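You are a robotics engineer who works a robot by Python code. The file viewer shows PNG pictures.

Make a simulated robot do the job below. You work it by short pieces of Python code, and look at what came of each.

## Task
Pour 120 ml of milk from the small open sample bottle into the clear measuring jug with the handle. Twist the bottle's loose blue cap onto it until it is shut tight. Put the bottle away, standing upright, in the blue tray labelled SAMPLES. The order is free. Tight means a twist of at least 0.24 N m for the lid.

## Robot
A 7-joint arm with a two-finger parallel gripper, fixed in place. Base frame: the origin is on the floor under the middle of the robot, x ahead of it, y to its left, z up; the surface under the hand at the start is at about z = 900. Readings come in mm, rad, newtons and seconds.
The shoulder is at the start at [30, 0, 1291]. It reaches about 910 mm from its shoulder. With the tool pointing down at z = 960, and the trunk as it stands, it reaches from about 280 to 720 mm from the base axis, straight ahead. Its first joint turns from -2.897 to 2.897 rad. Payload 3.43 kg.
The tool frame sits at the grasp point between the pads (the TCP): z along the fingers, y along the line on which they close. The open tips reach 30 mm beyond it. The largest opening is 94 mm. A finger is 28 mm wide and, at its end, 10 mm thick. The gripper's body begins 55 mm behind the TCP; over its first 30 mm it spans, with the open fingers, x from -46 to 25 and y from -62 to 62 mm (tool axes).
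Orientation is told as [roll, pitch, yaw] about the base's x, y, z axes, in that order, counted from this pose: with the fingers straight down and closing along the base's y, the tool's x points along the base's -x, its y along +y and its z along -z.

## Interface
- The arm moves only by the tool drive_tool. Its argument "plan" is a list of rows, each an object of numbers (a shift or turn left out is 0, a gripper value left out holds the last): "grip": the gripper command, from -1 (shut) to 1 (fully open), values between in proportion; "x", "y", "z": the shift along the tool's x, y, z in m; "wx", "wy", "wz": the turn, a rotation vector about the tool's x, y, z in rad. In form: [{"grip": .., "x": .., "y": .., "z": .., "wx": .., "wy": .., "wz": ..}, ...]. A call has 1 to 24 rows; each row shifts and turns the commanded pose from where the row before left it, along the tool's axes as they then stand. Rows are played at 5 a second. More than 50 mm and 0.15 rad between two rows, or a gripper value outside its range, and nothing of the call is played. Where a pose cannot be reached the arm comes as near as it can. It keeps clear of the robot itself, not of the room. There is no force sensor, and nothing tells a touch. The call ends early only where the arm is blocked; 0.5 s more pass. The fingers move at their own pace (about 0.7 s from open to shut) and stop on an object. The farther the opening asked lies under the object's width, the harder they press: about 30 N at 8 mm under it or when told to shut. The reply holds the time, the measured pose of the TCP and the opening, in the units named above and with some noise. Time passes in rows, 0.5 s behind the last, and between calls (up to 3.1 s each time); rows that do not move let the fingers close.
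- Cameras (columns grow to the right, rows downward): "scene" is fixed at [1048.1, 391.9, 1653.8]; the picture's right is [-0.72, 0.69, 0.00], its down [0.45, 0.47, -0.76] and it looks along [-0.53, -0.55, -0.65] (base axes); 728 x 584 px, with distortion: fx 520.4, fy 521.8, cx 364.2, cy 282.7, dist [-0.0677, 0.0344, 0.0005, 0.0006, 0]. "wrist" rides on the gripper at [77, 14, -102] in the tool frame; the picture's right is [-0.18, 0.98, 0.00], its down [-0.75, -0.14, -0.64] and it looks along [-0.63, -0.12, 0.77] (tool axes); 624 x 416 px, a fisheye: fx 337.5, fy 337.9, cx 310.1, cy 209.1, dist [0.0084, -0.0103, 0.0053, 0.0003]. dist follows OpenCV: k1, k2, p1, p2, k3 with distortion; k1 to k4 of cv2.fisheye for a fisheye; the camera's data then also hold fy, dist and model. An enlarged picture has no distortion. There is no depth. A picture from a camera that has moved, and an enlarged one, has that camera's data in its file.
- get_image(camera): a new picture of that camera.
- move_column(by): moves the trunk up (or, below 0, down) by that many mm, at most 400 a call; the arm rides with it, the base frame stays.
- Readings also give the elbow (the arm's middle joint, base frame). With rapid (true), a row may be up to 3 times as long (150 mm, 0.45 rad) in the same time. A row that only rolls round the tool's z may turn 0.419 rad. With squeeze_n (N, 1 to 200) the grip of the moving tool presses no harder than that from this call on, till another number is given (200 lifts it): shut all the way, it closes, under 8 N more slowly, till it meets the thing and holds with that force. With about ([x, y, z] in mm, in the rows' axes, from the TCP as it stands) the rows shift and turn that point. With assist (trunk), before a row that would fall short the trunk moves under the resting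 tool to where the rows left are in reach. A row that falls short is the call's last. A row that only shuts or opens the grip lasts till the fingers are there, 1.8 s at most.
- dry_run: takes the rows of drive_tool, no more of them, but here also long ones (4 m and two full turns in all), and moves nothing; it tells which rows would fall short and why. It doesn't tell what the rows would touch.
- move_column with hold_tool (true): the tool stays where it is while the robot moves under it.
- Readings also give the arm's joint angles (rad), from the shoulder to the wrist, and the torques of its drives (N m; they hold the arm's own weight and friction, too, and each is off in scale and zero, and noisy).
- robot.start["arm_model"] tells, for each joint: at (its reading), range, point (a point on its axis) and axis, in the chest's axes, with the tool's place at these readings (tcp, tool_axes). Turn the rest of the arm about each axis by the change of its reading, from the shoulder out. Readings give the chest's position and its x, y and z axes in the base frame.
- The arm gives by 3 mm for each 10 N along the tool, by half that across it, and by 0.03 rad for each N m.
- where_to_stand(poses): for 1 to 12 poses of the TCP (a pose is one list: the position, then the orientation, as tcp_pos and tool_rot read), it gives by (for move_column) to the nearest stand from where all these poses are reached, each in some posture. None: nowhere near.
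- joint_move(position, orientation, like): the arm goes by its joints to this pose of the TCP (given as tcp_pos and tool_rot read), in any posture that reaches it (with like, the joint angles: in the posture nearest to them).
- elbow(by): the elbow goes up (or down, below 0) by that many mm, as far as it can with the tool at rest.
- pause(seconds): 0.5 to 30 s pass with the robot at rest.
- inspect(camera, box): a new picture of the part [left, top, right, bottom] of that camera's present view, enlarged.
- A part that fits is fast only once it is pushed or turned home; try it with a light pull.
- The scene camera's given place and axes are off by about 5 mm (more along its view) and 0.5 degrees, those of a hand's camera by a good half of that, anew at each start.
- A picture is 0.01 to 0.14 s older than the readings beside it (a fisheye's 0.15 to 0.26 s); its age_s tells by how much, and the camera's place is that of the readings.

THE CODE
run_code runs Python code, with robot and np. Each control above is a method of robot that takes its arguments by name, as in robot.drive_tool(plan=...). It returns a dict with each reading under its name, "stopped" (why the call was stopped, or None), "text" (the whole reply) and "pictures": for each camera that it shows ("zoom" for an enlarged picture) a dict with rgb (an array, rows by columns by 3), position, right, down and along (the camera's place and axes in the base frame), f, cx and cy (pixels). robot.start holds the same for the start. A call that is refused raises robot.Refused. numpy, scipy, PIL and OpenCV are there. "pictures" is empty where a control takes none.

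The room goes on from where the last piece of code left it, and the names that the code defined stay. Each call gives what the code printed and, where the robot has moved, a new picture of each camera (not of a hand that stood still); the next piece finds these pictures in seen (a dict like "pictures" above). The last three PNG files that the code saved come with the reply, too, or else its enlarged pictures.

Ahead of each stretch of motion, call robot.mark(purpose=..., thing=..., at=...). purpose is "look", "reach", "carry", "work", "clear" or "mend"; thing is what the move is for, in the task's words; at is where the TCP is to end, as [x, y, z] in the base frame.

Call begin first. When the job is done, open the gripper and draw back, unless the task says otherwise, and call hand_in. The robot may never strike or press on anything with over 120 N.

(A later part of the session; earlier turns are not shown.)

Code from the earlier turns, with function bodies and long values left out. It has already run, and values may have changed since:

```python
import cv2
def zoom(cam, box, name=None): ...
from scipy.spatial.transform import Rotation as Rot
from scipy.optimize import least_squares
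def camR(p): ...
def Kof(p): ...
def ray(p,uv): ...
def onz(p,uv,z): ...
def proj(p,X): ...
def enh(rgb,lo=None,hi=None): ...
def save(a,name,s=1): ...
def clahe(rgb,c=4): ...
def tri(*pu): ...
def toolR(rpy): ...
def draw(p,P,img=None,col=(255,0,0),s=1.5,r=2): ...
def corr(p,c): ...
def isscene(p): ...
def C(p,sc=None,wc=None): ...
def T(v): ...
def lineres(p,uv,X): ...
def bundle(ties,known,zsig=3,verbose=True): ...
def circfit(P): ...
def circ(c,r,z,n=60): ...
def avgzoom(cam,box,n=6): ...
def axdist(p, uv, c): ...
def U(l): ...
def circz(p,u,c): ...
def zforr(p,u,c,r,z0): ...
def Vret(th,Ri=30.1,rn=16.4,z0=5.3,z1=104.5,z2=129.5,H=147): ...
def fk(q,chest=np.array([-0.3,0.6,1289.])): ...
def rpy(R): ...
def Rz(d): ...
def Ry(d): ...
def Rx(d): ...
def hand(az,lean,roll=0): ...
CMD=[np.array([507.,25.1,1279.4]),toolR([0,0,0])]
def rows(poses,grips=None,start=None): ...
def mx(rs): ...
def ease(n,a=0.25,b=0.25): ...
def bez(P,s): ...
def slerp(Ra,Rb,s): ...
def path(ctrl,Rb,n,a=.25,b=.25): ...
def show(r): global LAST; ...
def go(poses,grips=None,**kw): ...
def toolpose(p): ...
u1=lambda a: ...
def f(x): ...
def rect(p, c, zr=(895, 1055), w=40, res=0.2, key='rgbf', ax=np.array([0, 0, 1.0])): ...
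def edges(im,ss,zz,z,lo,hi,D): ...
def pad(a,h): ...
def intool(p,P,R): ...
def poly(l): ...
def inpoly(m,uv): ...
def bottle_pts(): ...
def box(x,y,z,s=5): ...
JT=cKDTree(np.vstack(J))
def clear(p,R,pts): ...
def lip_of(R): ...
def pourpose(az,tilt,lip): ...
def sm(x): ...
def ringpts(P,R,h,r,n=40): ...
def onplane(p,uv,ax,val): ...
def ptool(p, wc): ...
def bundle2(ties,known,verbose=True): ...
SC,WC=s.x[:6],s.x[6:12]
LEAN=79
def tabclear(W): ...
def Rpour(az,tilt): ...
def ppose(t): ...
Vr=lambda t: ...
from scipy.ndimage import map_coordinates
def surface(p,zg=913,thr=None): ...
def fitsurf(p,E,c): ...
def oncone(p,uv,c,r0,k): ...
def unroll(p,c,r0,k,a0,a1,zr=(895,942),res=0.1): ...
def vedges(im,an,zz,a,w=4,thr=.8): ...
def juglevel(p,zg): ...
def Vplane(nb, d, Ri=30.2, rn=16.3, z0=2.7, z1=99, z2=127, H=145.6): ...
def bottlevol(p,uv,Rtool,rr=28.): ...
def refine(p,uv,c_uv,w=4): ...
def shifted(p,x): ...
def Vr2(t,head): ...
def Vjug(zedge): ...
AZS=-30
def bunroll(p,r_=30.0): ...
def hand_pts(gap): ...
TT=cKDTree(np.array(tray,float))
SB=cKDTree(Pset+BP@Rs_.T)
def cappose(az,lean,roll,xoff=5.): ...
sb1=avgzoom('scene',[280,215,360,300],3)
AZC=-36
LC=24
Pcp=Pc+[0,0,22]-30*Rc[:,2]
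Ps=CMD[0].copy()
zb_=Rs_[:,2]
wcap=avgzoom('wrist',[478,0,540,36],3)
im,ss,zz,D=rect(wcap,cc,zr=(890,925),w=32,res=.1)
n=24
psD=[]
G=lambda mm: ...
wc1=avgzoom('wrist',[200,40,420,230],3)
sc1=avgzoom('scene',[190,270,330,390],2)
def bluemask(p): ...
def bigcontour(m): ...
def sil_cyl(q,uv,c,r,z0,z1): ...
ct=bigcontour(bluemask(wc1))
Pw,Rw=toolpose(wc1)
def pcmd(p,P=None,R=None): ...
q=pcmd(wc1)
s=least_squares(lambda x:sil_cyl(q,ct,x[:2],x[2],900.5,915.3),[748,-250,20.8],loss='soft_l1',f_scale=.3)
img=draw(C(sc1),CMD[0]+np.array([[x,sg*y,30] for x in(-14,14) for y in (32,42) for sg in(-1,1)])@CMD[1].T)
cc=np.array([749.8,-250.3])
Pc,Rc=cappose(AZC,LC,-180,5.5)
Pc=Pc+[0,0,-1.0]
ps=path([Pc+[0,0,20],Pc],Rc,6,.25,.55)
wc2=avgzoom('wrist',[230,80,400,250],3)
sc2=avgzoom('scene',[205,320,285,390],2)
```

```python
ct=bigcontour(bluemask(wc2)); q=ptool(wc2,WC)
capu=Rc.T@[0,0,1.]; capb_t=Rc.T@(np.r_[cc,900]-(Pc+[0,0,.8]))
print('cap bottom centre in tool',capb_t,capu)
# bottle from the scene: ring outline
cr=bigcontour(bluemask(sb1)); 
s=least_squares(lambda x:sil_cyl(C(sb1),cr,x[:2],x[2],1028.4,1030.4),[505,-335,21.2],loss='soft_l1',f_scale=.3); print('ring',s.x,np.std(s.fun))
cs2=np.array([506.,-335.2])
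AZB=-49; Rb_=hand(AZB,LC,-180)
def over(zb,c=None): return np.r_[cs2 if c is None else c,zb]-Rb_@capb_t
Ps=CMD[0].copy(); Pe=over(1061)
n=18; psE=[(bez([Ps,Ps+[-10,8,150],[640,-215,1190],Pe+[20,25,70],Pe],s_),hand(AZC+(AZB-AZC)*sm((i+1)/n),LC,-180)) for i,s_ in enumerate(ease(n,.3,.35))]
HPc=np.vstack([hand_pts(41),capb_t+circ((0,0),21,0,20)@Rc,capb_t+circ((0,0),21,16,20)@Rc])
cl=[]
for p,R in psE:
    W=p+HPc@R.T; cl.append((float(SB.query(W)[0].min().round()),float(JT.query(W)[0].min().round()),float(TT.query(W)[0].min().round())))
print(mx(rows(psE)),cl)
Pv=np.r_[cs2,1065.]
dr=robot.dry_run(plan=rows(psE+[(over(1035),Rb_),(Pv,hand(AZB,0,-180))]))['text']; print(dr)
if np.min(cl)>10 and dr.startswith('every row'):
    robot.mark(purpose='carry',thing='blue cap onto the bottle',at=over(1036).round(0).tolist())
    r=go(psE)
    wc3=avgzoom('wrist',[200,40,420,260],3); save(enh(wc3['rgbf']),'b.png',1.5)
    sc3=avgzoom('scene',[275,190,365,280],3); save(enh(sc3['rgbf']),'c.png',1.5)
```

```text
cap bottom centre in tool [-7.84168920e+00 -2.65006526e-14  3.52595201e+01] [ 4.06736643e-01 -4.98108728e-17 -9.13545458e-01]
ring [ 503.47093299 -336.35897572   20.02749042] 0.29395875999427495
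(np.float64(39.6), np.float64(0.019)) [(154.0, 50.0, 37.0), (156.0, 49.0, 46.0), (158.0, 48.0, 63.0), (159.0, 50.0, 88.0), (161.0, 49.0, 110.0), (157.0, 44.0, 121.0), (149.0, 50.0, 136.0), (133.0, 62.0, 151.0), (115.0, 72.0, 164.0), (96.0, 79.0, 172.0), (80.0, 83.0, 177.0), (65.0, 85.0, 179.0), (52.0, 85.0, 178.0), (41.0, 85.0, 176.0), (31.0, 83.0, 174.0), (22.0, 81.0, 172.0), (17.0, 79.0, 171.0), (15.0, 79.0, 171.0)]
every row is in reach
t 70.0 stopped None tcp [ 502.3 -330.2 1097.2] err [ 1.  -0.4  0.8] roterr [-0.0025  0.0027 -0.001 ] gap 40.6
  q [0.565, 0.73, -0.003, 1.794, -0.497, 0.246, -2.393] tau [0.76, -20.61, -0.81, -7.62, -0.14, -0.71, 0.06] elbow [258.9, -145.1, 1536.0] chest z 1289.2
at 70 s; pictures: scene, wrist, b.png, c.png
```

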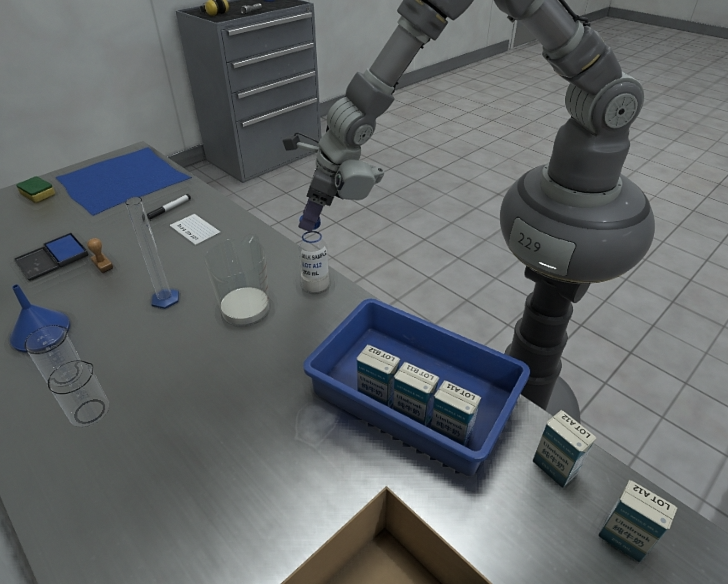

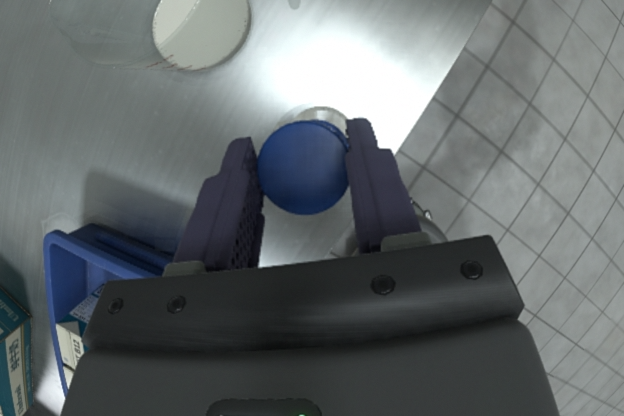

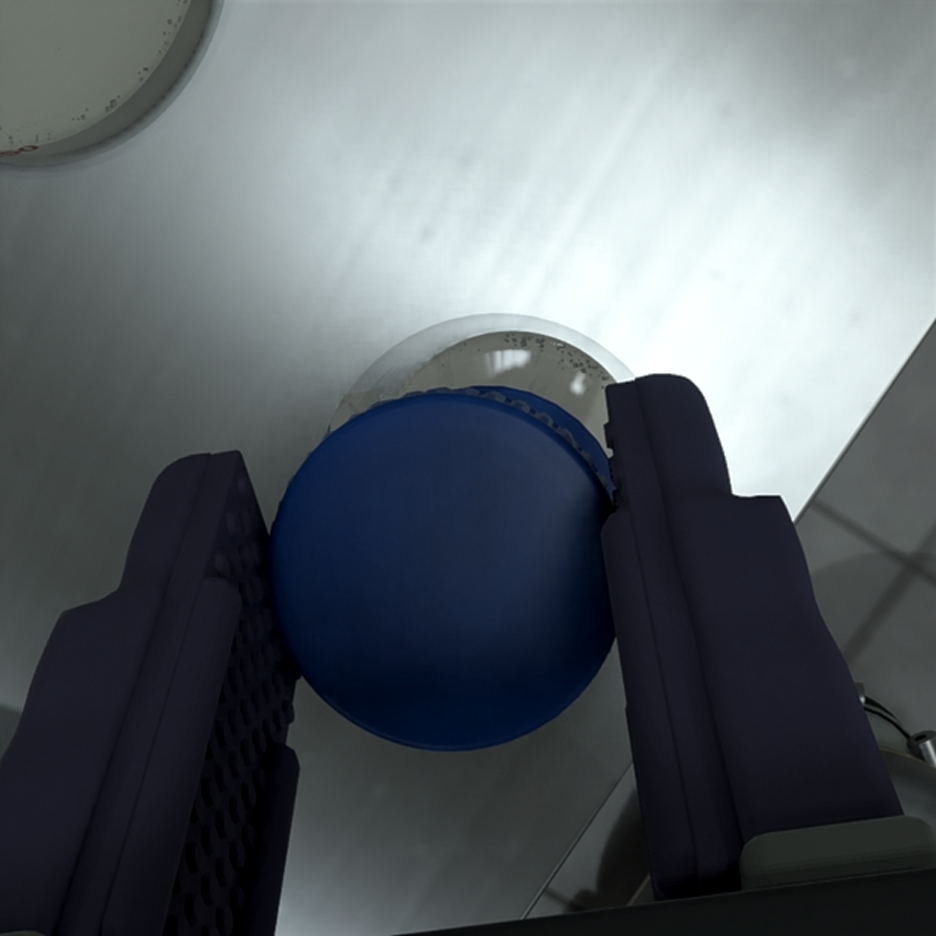

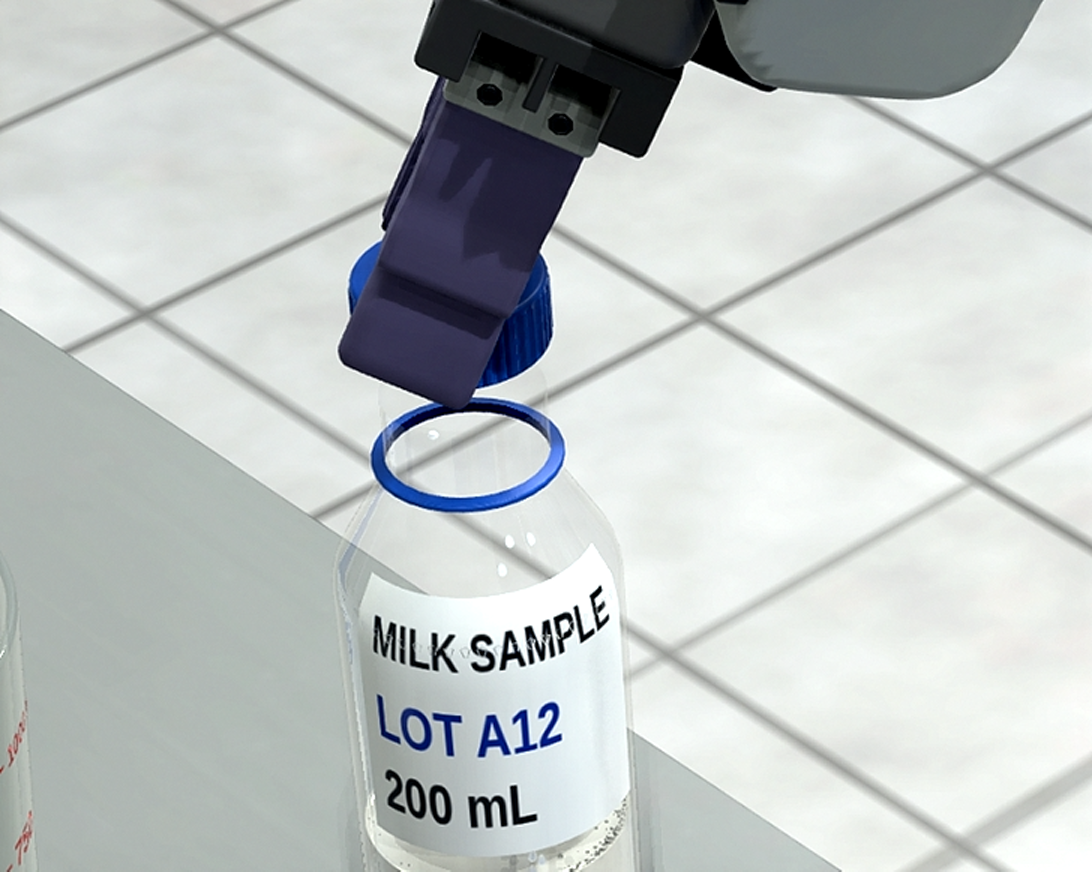

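```python
wz=avgzoom('wrist',[255,95,365,220],4); sz=avgzoom('scene',[292,208,334,250],4)
q=pcmd(wz); qs=C(sz)
capc=(CMD[0]+CMD[1]@capb_t); print(capc)
img=cv2.resize(enh(wz['rgbf']**.7),None,fx=1.6,fy=1.6,interpolation=cv2.INTER_CUBIC); save(img,'a0.png')
draw(q,circ(capc,20.3,capc[2]+15.3,90),img,s=1.6,r=1); draw(q,circ(cs2,21.25,1029.5,90),img,(0,255,0),s=1.6,r=1); draw(q,np.vstack([circ(cs2,30,932,90),circ(cs2,31.6,998,90)]),img,(255,255,0),s=1.6,r=1); save(img,'a.png')
img=cv2.resize(enh(sz['rgbf']),None,fx=1.5,fy=1.5,interpolation=cv2.INTER_CUBIC)
draw(qs,np.vstack([circ(capc,20.5,capc[2]+15.3,90),circ(capc,20.9,capc[2],90)]),img,r=1); draw(qs,np.vstack([circ(cs2,21.25,1029.5,90),circ(cs2,17.6,1045.6,90)]),img,(0,160,0),r=1); save(img,'b.png')
```

```text
[ 506.  -335.2 1061. ]
at 70 s; pictures: a0.png, a.png, b.png
```

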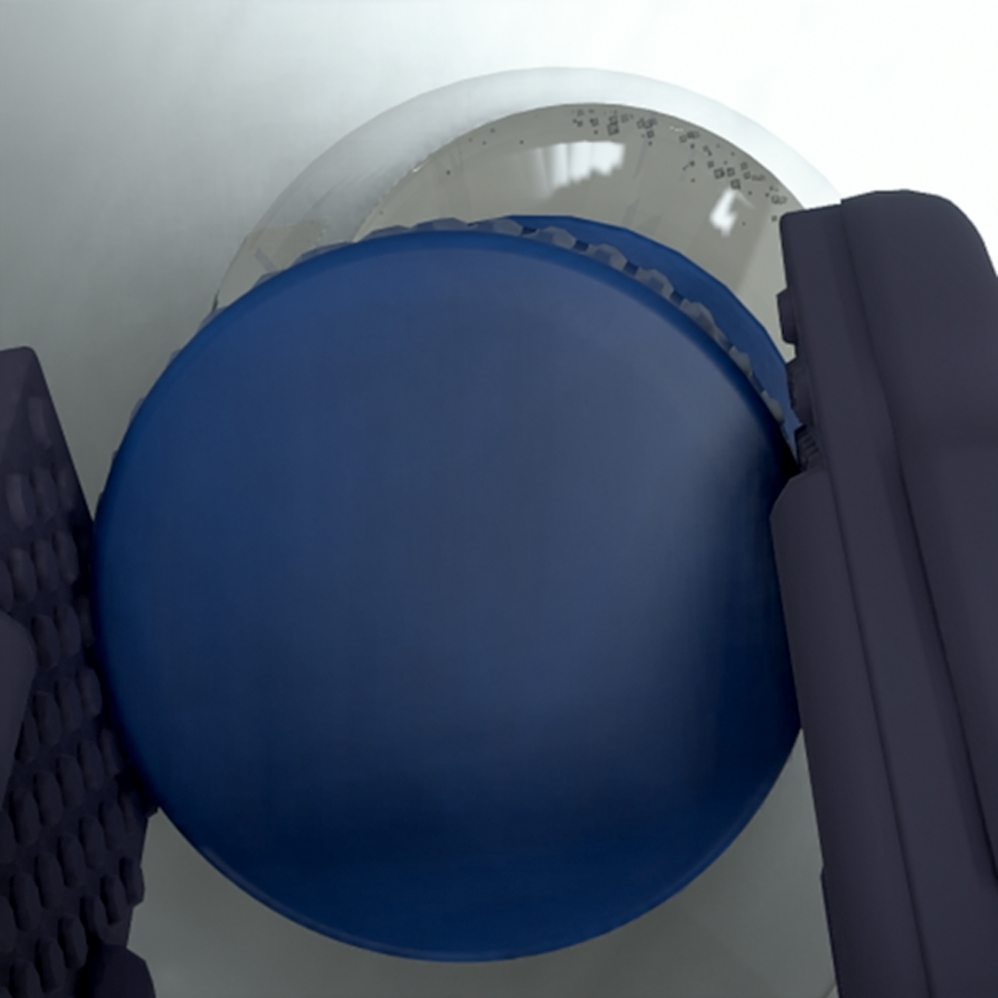

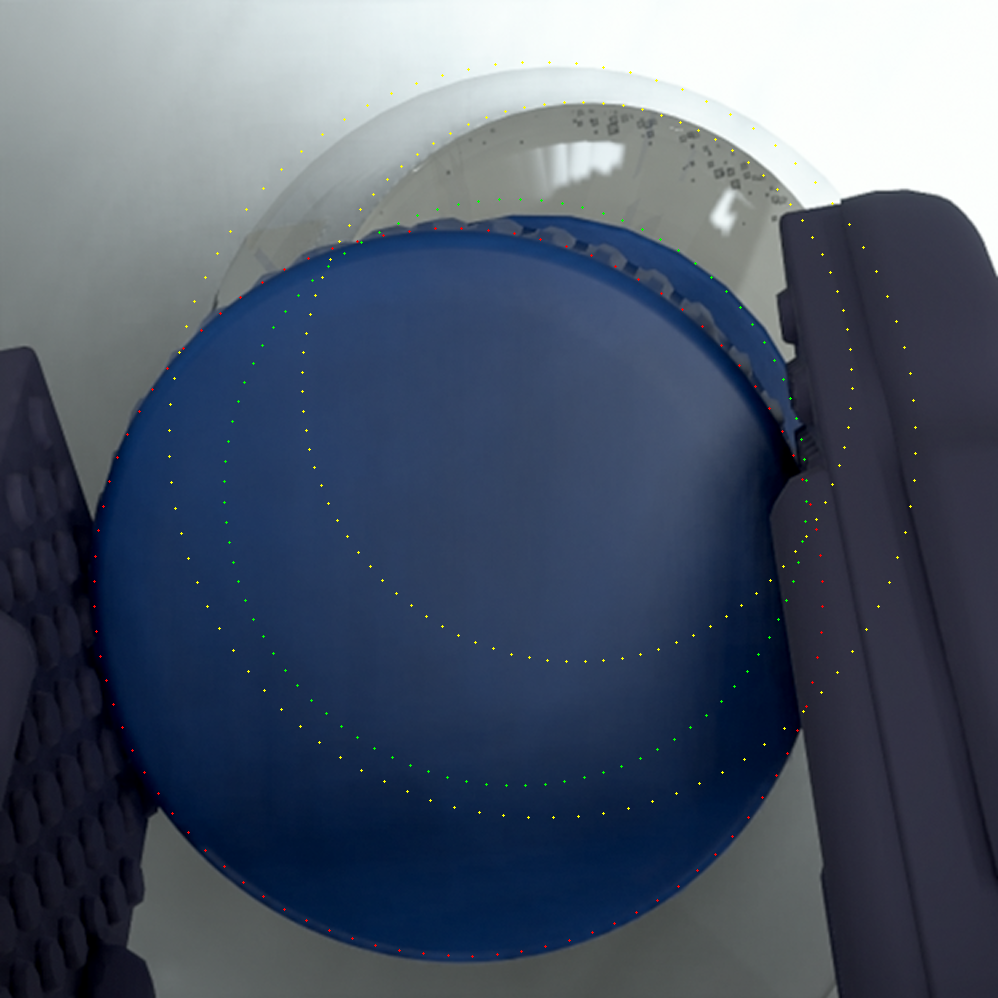

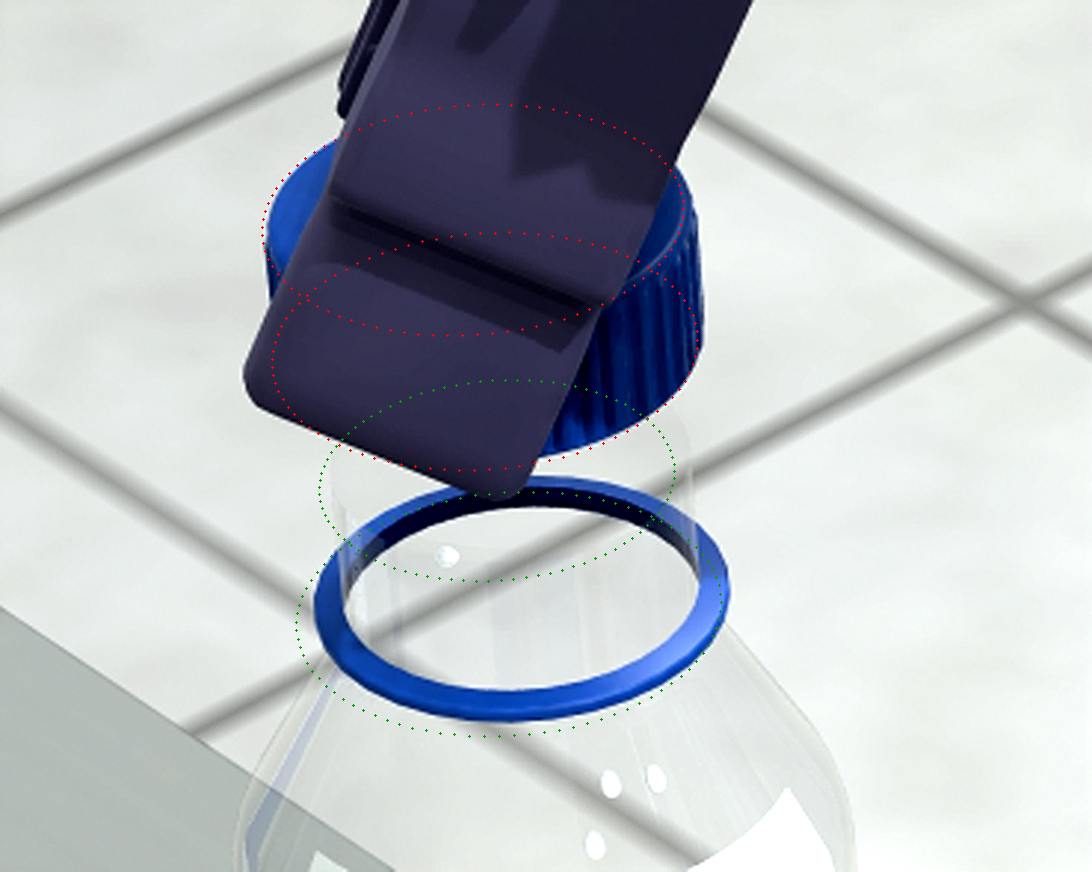

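```python
V=lambda l:(np.array(l,float)+.5)/1.6-.5
def refine2(p,uv,c_uv,w=4,sg=0):
    a=cv2.GaussianBlur(p['rgbf'].mean(2),(0,0),.8); out=[]
    for u in uv:
        d=(u-c_uv)/np.linalg.norm(u-c_uv); t=np.arange(-w,w,.1); L=u+t[:,None]*d; v=map_coordinates(a,[L[:,1],L[:,0]],order=3); g=np.gradient(v); out.append(L[np.argmax(abs(g) if sg==0 else sg*g)])
    return np.array(out)
mk=refine2(wz,V([(365,222),(420,165),(500,119),(600,103),(700,128),(780,195)]),V([(578,380)])[0],sg=1)
bd=refine2(wz,V([(222,288),(300,177),(420,95),(560,67),(700,92),(800,162)]),V([(545,440)])[0],sg=1)
rg=refine2(wz,V([(520,215),(580,219),(650,241),(720,283),(775,345)]),V([(515,490)])[0],sg=1)
print('milk',circfit(onz(q,mk,931.3)),'body',circfit(onz(q,bd,997)),'ring',circfit(onz(q,rg,1029.5)))
for nm,uv,z,r_ in (('milk',mk,931.3,29.9),('body',bd,997,31.6),('ring',rg,1029.5,20.8)):
    s=least_squares(lambda x:np.linalg.norm(onz(q,uv,z)[:,:2]-x,axis=1)-r_,cs2); print(nm,s.x.round(2),s.fun.round(2))
cp=refine2(wz,V([(112,470),(160,380),(230,305),(330,250),(100,660),(200,850),(300,922),(450,962),(600,937),(720,855),(790,750)]),V([(458,595)])[0],sg=1)
print('cap top',circfit(onz(q,cp,1061+15.2)))
cr=bigcontour(bluemask(sz)*(np.arange(sz['rgb'].shape[0])[:,None]>345))
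cr=cr[cr[:,1]>350]
for z in (1029.5,1030.5,1031.5):
    s=least_squares(lambda x:sil_cyl(qs,cr,x[:2],x[2],z-.8,z+.8),[505,-335,21.2],loss='soft_l1',f_scale=.1); print('scene ring',z,s.x.round(2),np.median(abs(s.fun)))
```

```text
milk (array([ 506.2, -336.3]), np.float64(28.93), np.float64(0.25)) body (array([ 504.3, -335.3]), np.float64(32.05), np.float64(0.02)) ring (array([ 504.3, -335.7]), np.float64(20.62), np.float64(0.02))
milk [ 505.51 -335.35] [-0.05 -0.1  -0.13  0.14  0.47 -0.48]
body [ 504.68 -335.67] [ 0.14 -0.05 -0.06 -0.06  0.02  0.1 ]
ring [ 504.28 -335.54] [-0.01  0.01 -0.02  0.04 -0.02]
cap top (array([ 506., -335.]), np.float64(20.52), np.float64(0.08))
scene ring 1029.5 [ 503.25 -336.48   20.16] 0.43479259694114525
scene ring 1030.5 [ 504.11 -335.32   20.13] 0.4343801216806842
scene ring 1031.5 [ 504.96 -334.16   20.09] 0.4339684747648569
at 70 s; pictures: none, as the robot has not moved
```

```python
cs3=np.array([504.5,-335.8])
robot.mark(purpose='carry',thing='blue cap onto the bottle',at=over(1037.5,cs3).round(0).tolist())
ps=[(over(z,c),Rb_) for z,c in ((1058,cs2+(cs3-cs2)*.6),(1053,cs3),(1048,cs3),(1044,cs3),(1041,cs3),(1039,cs3),(1038,cs3),(1037.5,cs3))]
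r=go(ps)
def look():
    global wz,sz,capc
    wz=avgzoom('wrist',[255,95,365,220],2); sz=avgzoom('scene',[290,212,336,258],3)
    q=pcmd(wz); capc=(CMD[0]+CMD[1]@capb_t)
    img=cv2.resize(enh(wz['rgbf']**.7),None,fx=1.3,fy=1.3,interpolation=cv2.INTER_CUBIC)
    draw(q,circ(capc,20.5,capc[2]+15.3,90),img,s=1.3,r=1); draw(q,np.vstack([circ(cs3,29.9,931.3,90),circ(cs3,31.6,997,90)]),img,(255,255,0),s=1.3,r=1); save(img,'a.png')
    qs=C(sz); img=cv2.resize(enh(sz['rgbf']),None,fx=1.5,fy=1.5,interpolation=cv2.INTER_CUBIC)
    draw(qs,np.vstack([circ(capc,20.5,capc[2]+15.3,90),circ(capc,20.9,capc[2],90)]),img,r=1); draw(qs,circ((504.1,-335.3),20.8,1030.5,90),img,(0,160,0),r=1); save(img,'b.png')
look()
```

```text
t 71.7 stopped None tcp [ 500.9 -329.8 1074. ] err [1.1 0.6 1.1] roterr [-0.0022  0.0054 -0.0018] gap 40.6
  q [0.545, 0.777, -0.035, 1.794, -0.51, 0.197, -2.368] tau [0.31, -20.98, -1.2, -7.11, -0.18, -0.72, 0.05] elbow [272.5, -148.6, 1523.0] chest z 1289.2
at 72 s; pictures: scene, wrist, a.png, b.png
```

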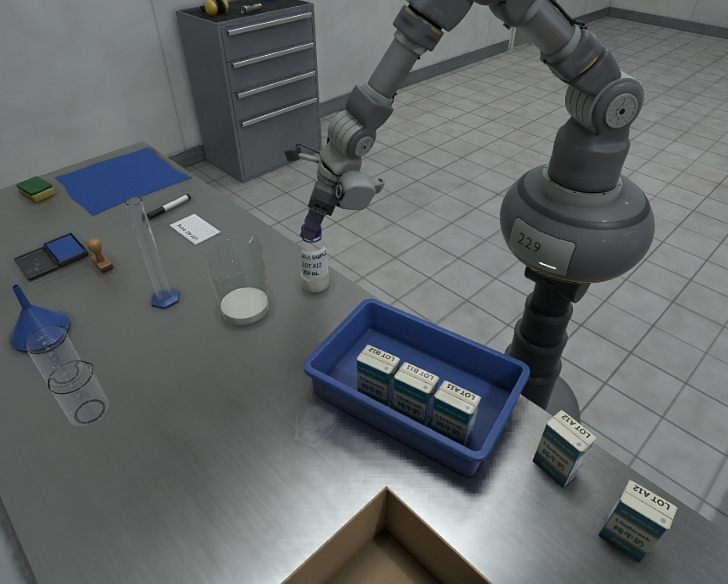

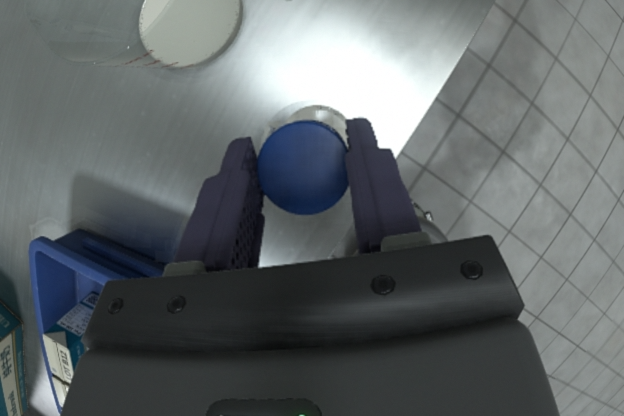

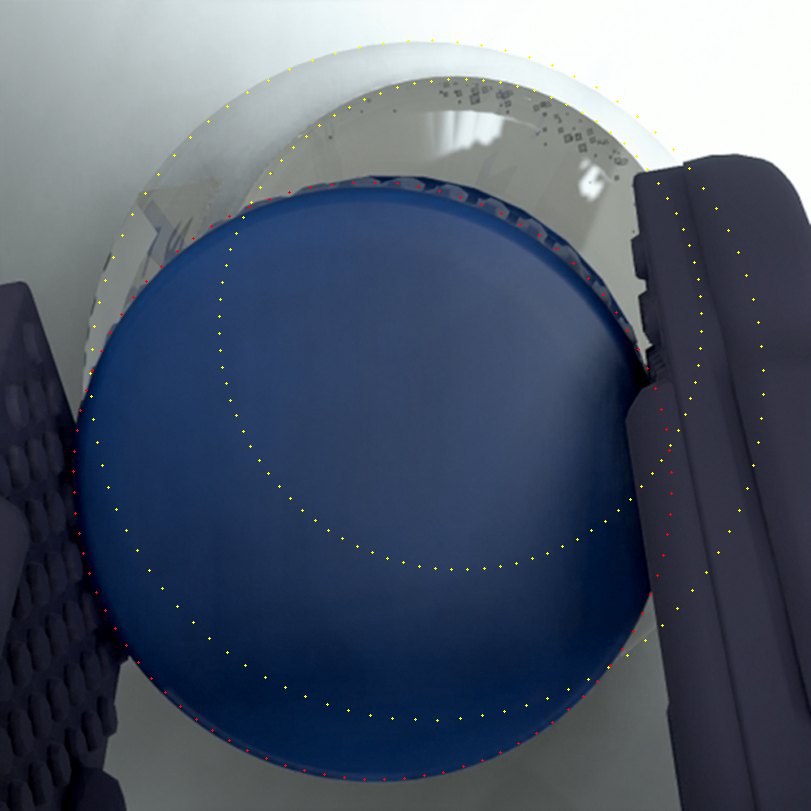

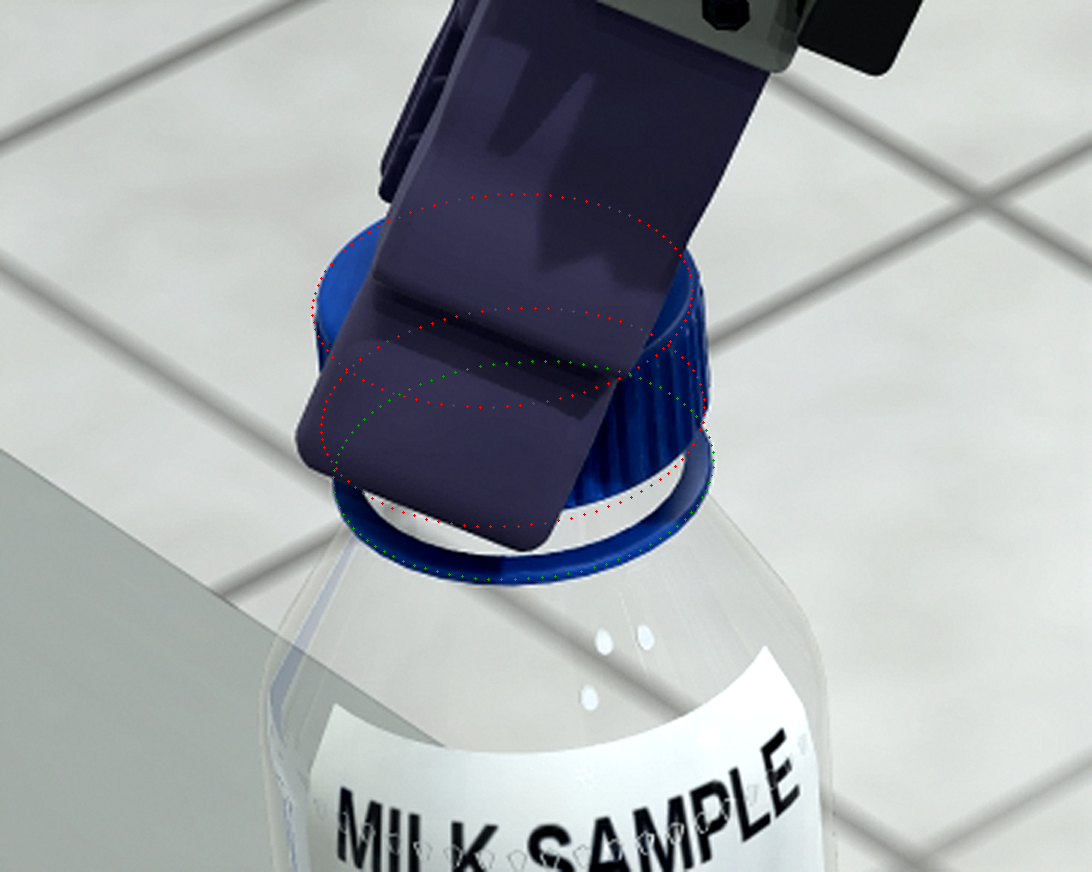

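```python
robot.mark(purpose='carry',thing='blue cap onto the bottle',at=over(1034,cs3).round(0).tolist())
r=go([(over(z,cs3),Rb_) for z in (1036.3,1035,1034)])
look()
```

```text
t 72.5 stopped None tcp [ 500.9 -330.9 1071.8] err [ 1.1 -0.5  2.4] roterr [-0.0004  0.0033  0.0004] gap 40.6
  q [0.539, 0.778, -0.04, 1.796, -0.511, 0.188, -2.365] tau [0.93, -17.01, -0.28, -6.06, -0.04, -0.37, 0.02] elbow [270.8, -143.5, 1522.8] chest z 1291.1
at 72 s; pictures: scene, wrist, a.png, b.png
```

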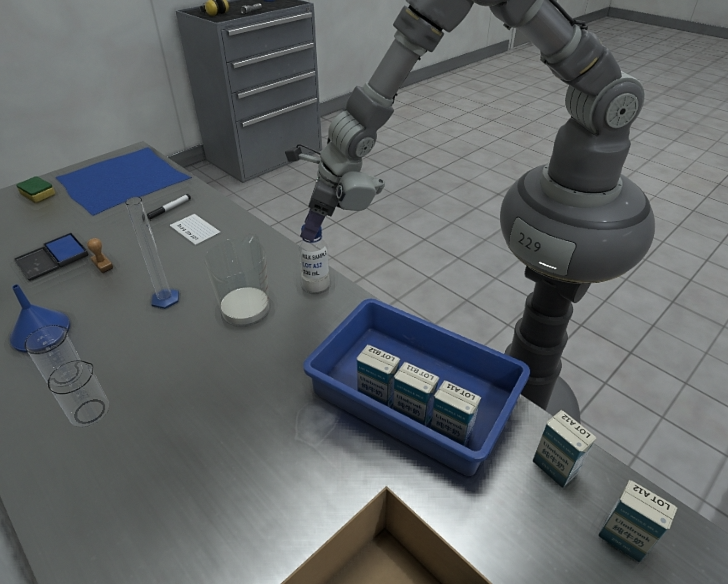

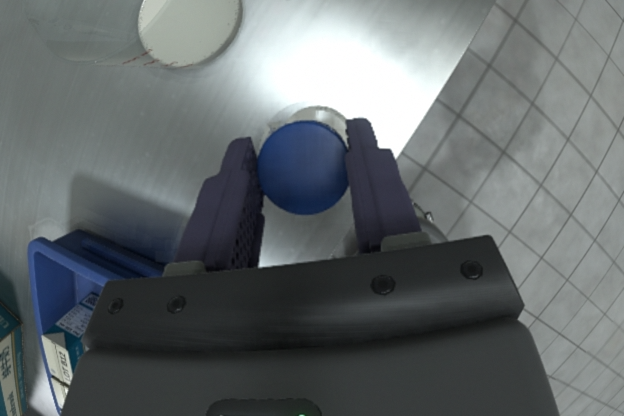

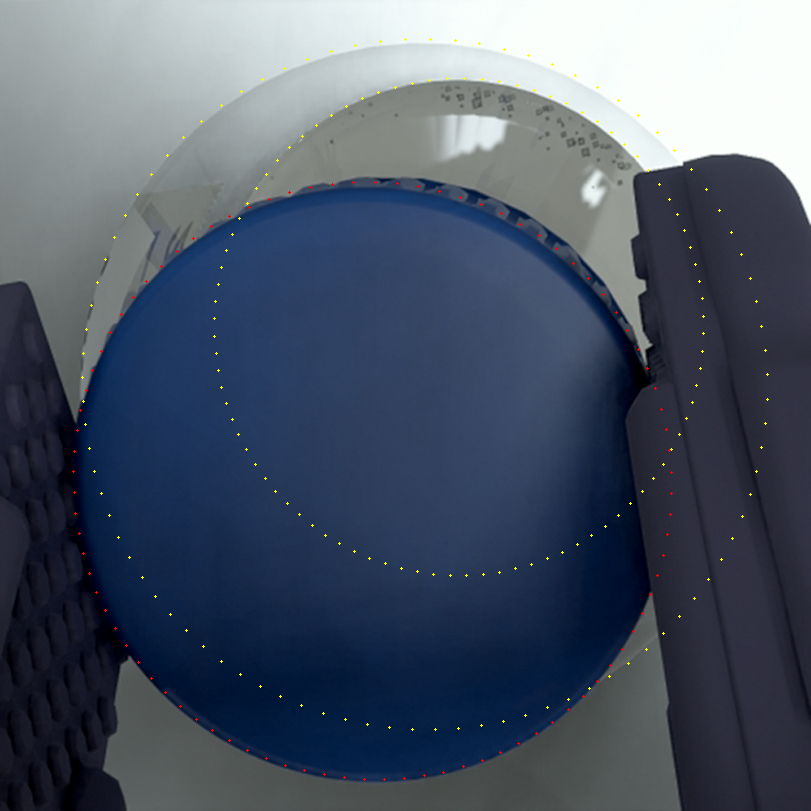

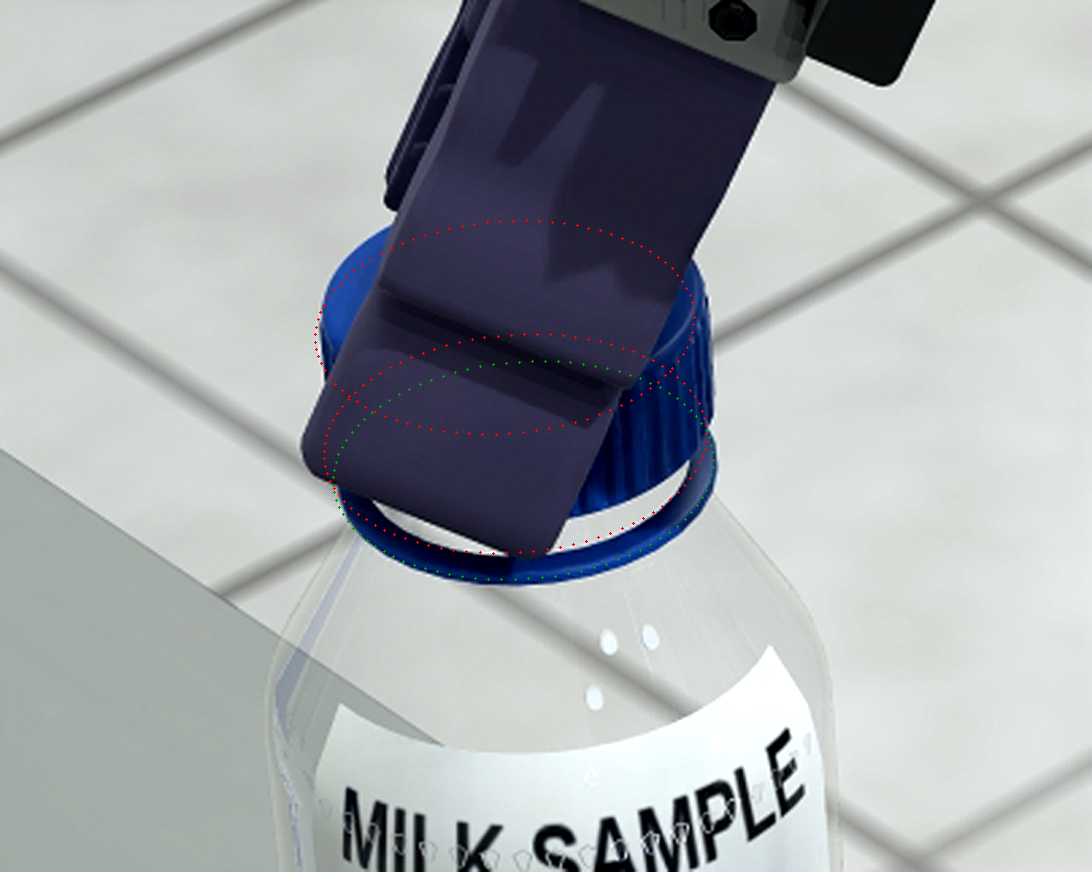

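```python
Rv=hand(AZB,0,-180); Pv=np.r_[cs3,1070.5]
robot.mark(purpose='reach',thing='blue cap',at=Pv.round(0).tolist())
p0=over(1036.3,cs3)
ps=[(p0,Rb_),(p0,Rb_)]; gr=[None,G(54)]
tip0=p0+30*Rb_[:,2]; tip1=Pv+30*Rv[:,2]
for s_ in ease(6,.3,.4):
    R=slerp(Rb_,Rv,s_); ps.append((tip0+(tip1-tip0)*s_-30*R[:,2],R)); gr.append(None)
print(mx(rows(ps)))
r=go(ps,gr); print([l for l in r['text'].split('\n') if 'allow' in l])
wz=avgzoom('wrist',[235,70,385,220],3); sz=avgzoom('scene',[290,212,336,258],3)
q=pcmd(wz); img=cv2.resize(enh(wz['rgbf']**.7),None,fx=1.5,fy=1.5,interpolation=cv2.INTER_CUBIC)
draw(q,np.vstack([circ(cs3,20.5,1036.5+15.3,90),circ(cs3,20.9,1036.5,90)]),img,r=1); draw(q,circ(cs3,29.9,931.3,90),img,(255,255,0),r=1); save(img,'a.png'); save(enh(sz['rgbf']),'b.png',1.5)
```

```text
(np.float64(2.3), np.float64(0.107))
t 74.9 stopped None tcp [ 505.3 -334.8 1070.7] err [0.8 1.  0.2] roterr [-0.0011  0.0043 -0.0014] gap 53.5
  q [0.808, 0.946, 0.314, 1.408, -0.346, 0.843, -2.67] tau [0.81, -23.36, 1.89, -8.36, 0.06, -0.21, -0.02] elbow [257.1, -221.9, 1473.9] chest z 1290.8
["joints allow a turn about the tool's z of: [6.283, -0.698]"]
at 75 s; pictures: scene, wrist, a.png, b.png
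```

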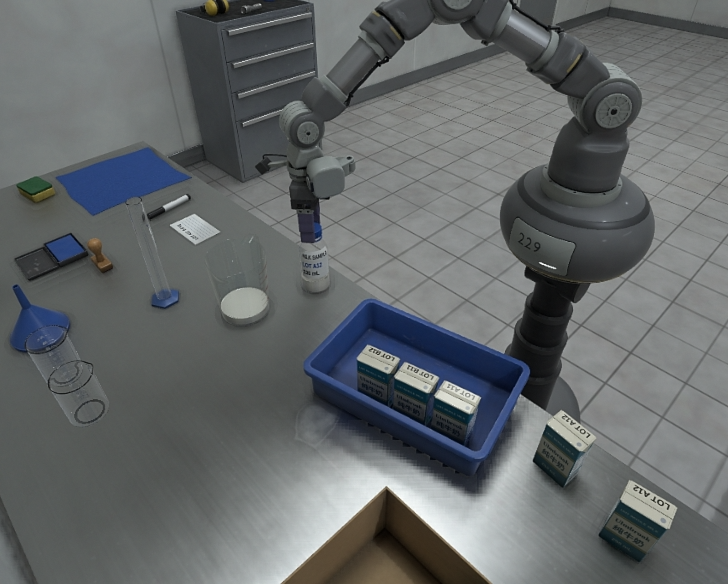

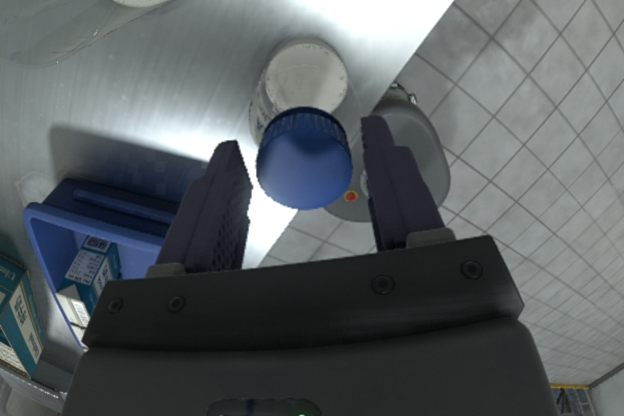

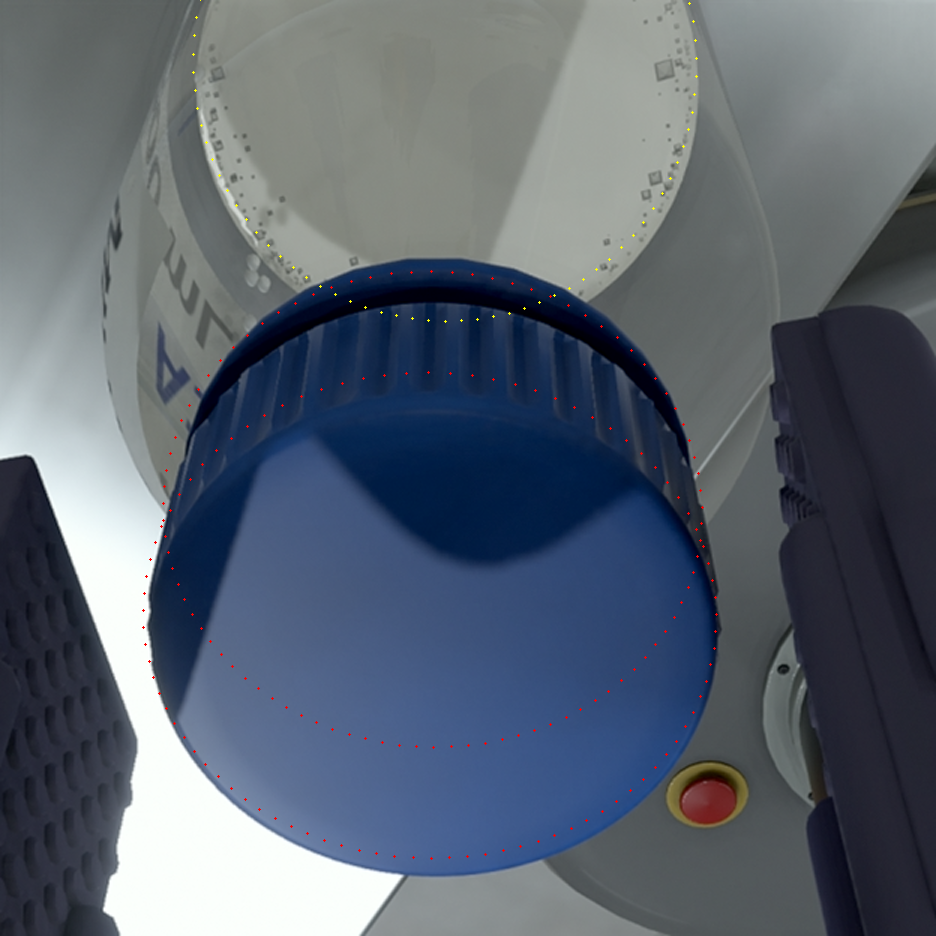

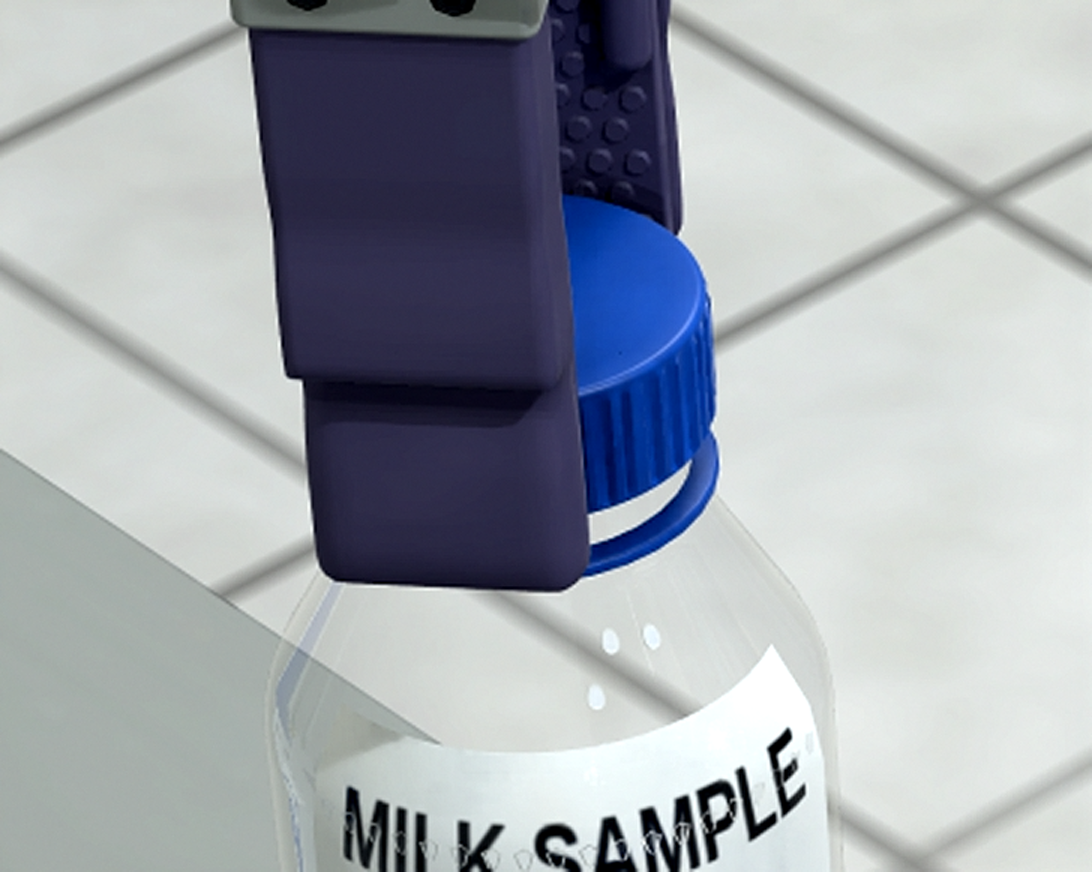

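```python
q=pcmd(wz)
top=refine2(wz,U([(160,670),(190,745),(250,815),(340,862),(440,875),(540,861),(620,818),(680,755),(708,690)]),U([(435,630)])[0],w=4,sg=1)
botm=refine2(wz,U([(245,375),(300,333),(370,308),(440,303),(510,311),(580,343),(630,388)]),U([(435,520)])[0],w=4,sg=-1)
ringe=refine2(wz,U([(225,358),(280,308),(350,270),(440,259),(520,269),(590,305),(650,368)]),U([(435,480)])[0],w=4,sg=1)
for z in (1050,1051.5,1053): print('top',z,circfit(onz(q,top,z)))
for z in (1035,1036.5,1038): print('bot',z,circfit(onz(q,botm,z)))
for z in (1028,1029.5,1031): print('ring',z,circfit(onz(q,ringe,z)))
wm=avgzoom('wrist',[245,20,370,140],2); qm=pcmd(wm)
pr=proj(qm,circ(cs3,29.9,931.3,36)); cm=proj(qm,np.r_[cs3,931.3])[0]; pr=pr[pr[:,1]<cm[1]+70]
mk=refine2(wm,pr,cm,w=9,sg=-1)
for z in (930,931.3,933): print('milk',z,circfit(onz(qm,mk,z)))
img=cv2.resize(enh(wm['rgbf']),None,fx=1.5,fy=1.5,interpolation=cv2.INTER_CUBIC)
for u in mk: cv2.circle(img,(int(u[0]*1.5),int(u[1]*1.5)),2,(255,0,0),-1)
save(img,'a.png')
qs=C(sz); img=cv2.resize(enh(sz['rgbf']),None,fx=1.5,fy=1.5,interpolation=cv2.INTER_CUBIC)
fe=np.array([[x,y,z] for x in(-14,14) for y,z0,z1 in ((26.75,0,30),(-36.75,5,30),(-26.75,0,30)) for z in np.linspace(z0,z1,12)])
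draw(qs,CMD[0]+fe@CMD[1].T,img,(255,255,0),r=1); draw(qs,np.vstack([circ(cs3,20.5,1052,90),circ(cs3,20.9,1037,90)]),img,r=1); save(img,'b.png')
```

```text
top 1050 (array([ 502.7, -333.2]), np.float64(20.68), np.float64(0.02))
top 1051.5 (array([ 503.2, -334.1]), np.float64(20.42), np.float64(0.02))
top 1053 (array([ 503.6, -334.9]), np.float64(20.17), np.float64(0.02))
bot 1035 (array([ 502.8, -333.3]), np.float64(20.96), np.float64(0.05))
bot 1036.5 (array([ 503.2, -334.1]), np.float64(20.73), np.float64(0.05))
bot 1038 (array([ 503.7, -334.8]), np.float64(20.49), np.float64(0.05))
ring 1028 (array([ 503.2, -334. ]), np.float64(20.57), np.float64(0.03))
ring 1029.5 (array([ 503.6, -334.8]), np.float64(20.35), np.float64(0.03))
ring 1031 (array([ 504. , -335.5]), np.float64(20.13), np.float64(0.03))
milk 930 (array([ 504. , -335.3]), np.float64(30.09), np.float64(0.74))
milk 931.3 (array([ 504.2, -335.7]), np.float64(29.93), np.float64(0.74))
milk 933 (array([ 504.5, -336.2]), np.float64(29.72), np.float64(0.73))
at 75 s; pictures: a.png, b.png
```

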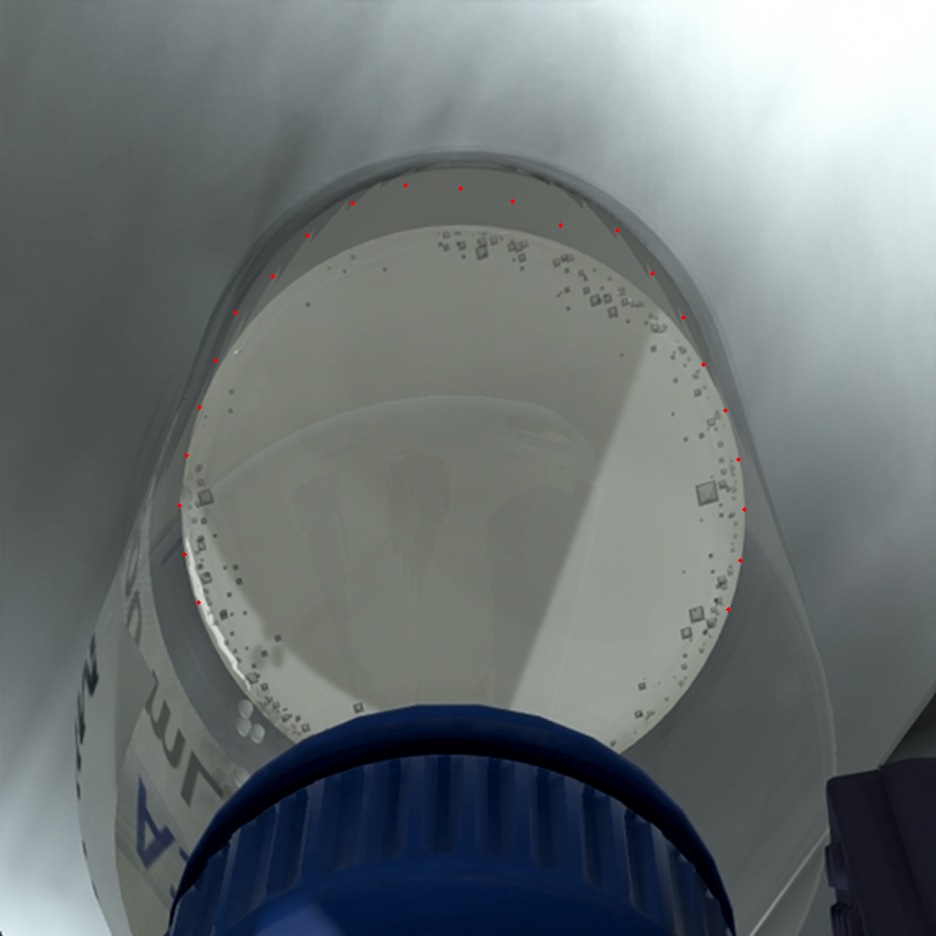

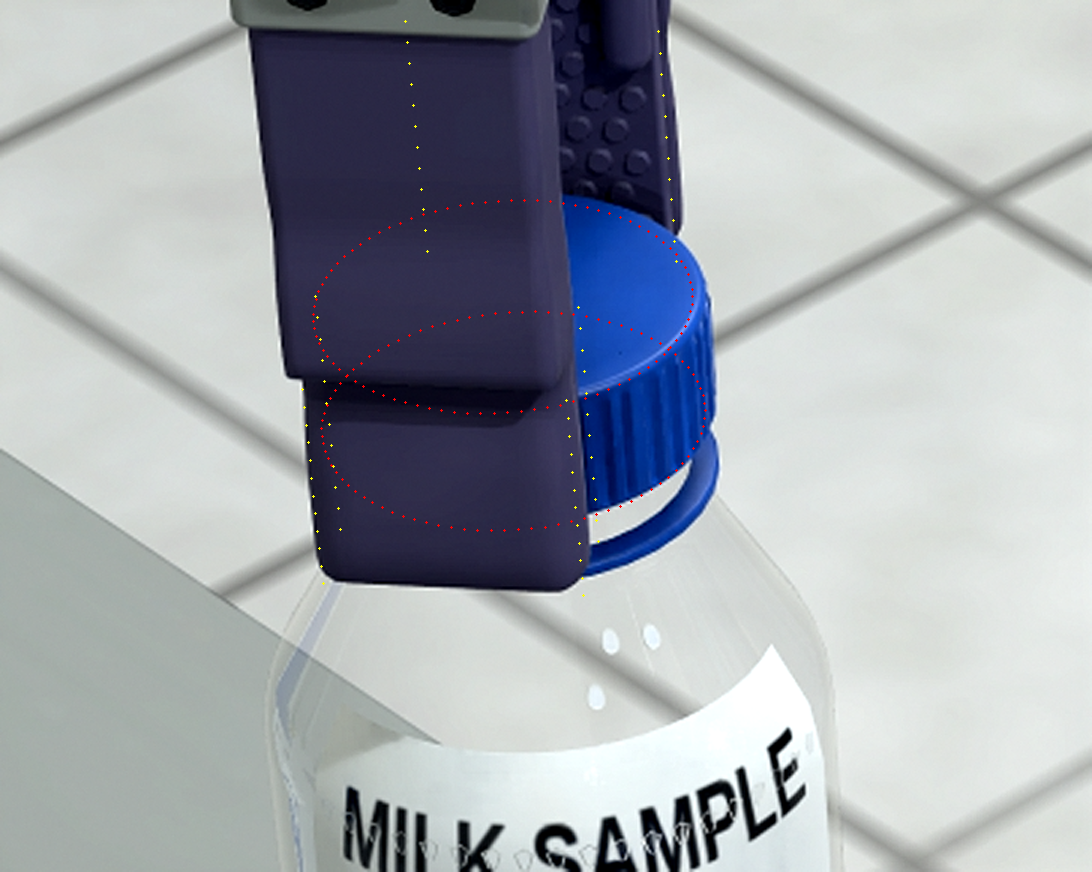

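```python
_rows=rows
def rows(poses,grips=None,start=None):
    out=_rows(poses,grips,start)
    for r_ in out:
        for k in ('x','y','z','wx','wy','wz'):
            if abs(r_[k])<1e-9: r_[k]=0.0
    return out
ct_=np.array([503.5,-334.6]); Z0=1069.8
robot.mark(purpose='reach',thing='blue cap',at=[503.5,-334.6,Z0])
r=go([(np.r_[ct_,Z0],Rv)]*3,[None,None,-1])
szA=avgzoom('scene',[280,212,350,298],2)
TH=[0.,Z0]
def twist(th1,z1,n,a=.15,b=.15,zfast=1.):
    th0,z0=TH; S_=ease(n,a,b)
    ps=[(np.r_[ct_,z0+(z1-z0)*min(1,s_**zfast)],hand(AZB,0,-180+th0+(th1-th0)*s_)) for s_ in S_]
    try: r=go(ps)
    except robot.Refused as e:
        print('refused',e); r=go(ps,rapid=True)
    TH[:]=[th1,z1]; print([l for l in r['text'].split('\n') if 'allow' in l]); return r
if 39<r['finger_gap']<42:
    robot.mark(purpose='work',thing='twist the blue cap',at=[503.5,-334.6,Z0-6])
    r=twist(240,Z0-6,16,zfast=.6)
    szB=avgzoom('scene',[280,212,350,298],2); wz=avgzoom('wrist',[235,20,385,220],2)
    save(np.hstack([enh(szA['rgbf'])[:,130:600],enh(szB['rgbf'])[:,130:600]]),'a.png',1.5); save(enh(wz['rgbf']**.7),'b.png',1.3)
```

```text
t 76.9 stopped None tcp [ 504.6 -334.4 1070.4] err [1.1 0.2 0.6] roterr [-0.0011  0.0043 -0.0014] gap 40.4
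  q [0.808, 0.944, 0.312, 1.417, -0.346, 0.836, -2.667] tau [0.55, -24.19, 1.74, -8.43, -0.02, -0.28, 0.03] elbow [258.0, -218.5, 1476.9] chest z 1290.8
t 80.7 stopped None tcp [ 501.9 -334.6 1068.3] err [-1.6  0.   4.5] roterr [-0.0034  0.0023 -0.0076] gap 40.4
  q [0.229, 1.033, -0.644, 1.419, 0.698, 0.923, 0.845] tau [-0.3, -18.07, -3.44, -5.69, 0.2, -0.12, 0.07] elbow [342.7, -98.6, 1452.3] chest z 1291.2
["joints allow a turn about the tool's z of: [2.443, -4.887]"]
at 81 s; pictures: scene, wrist, a.png, b.png
```

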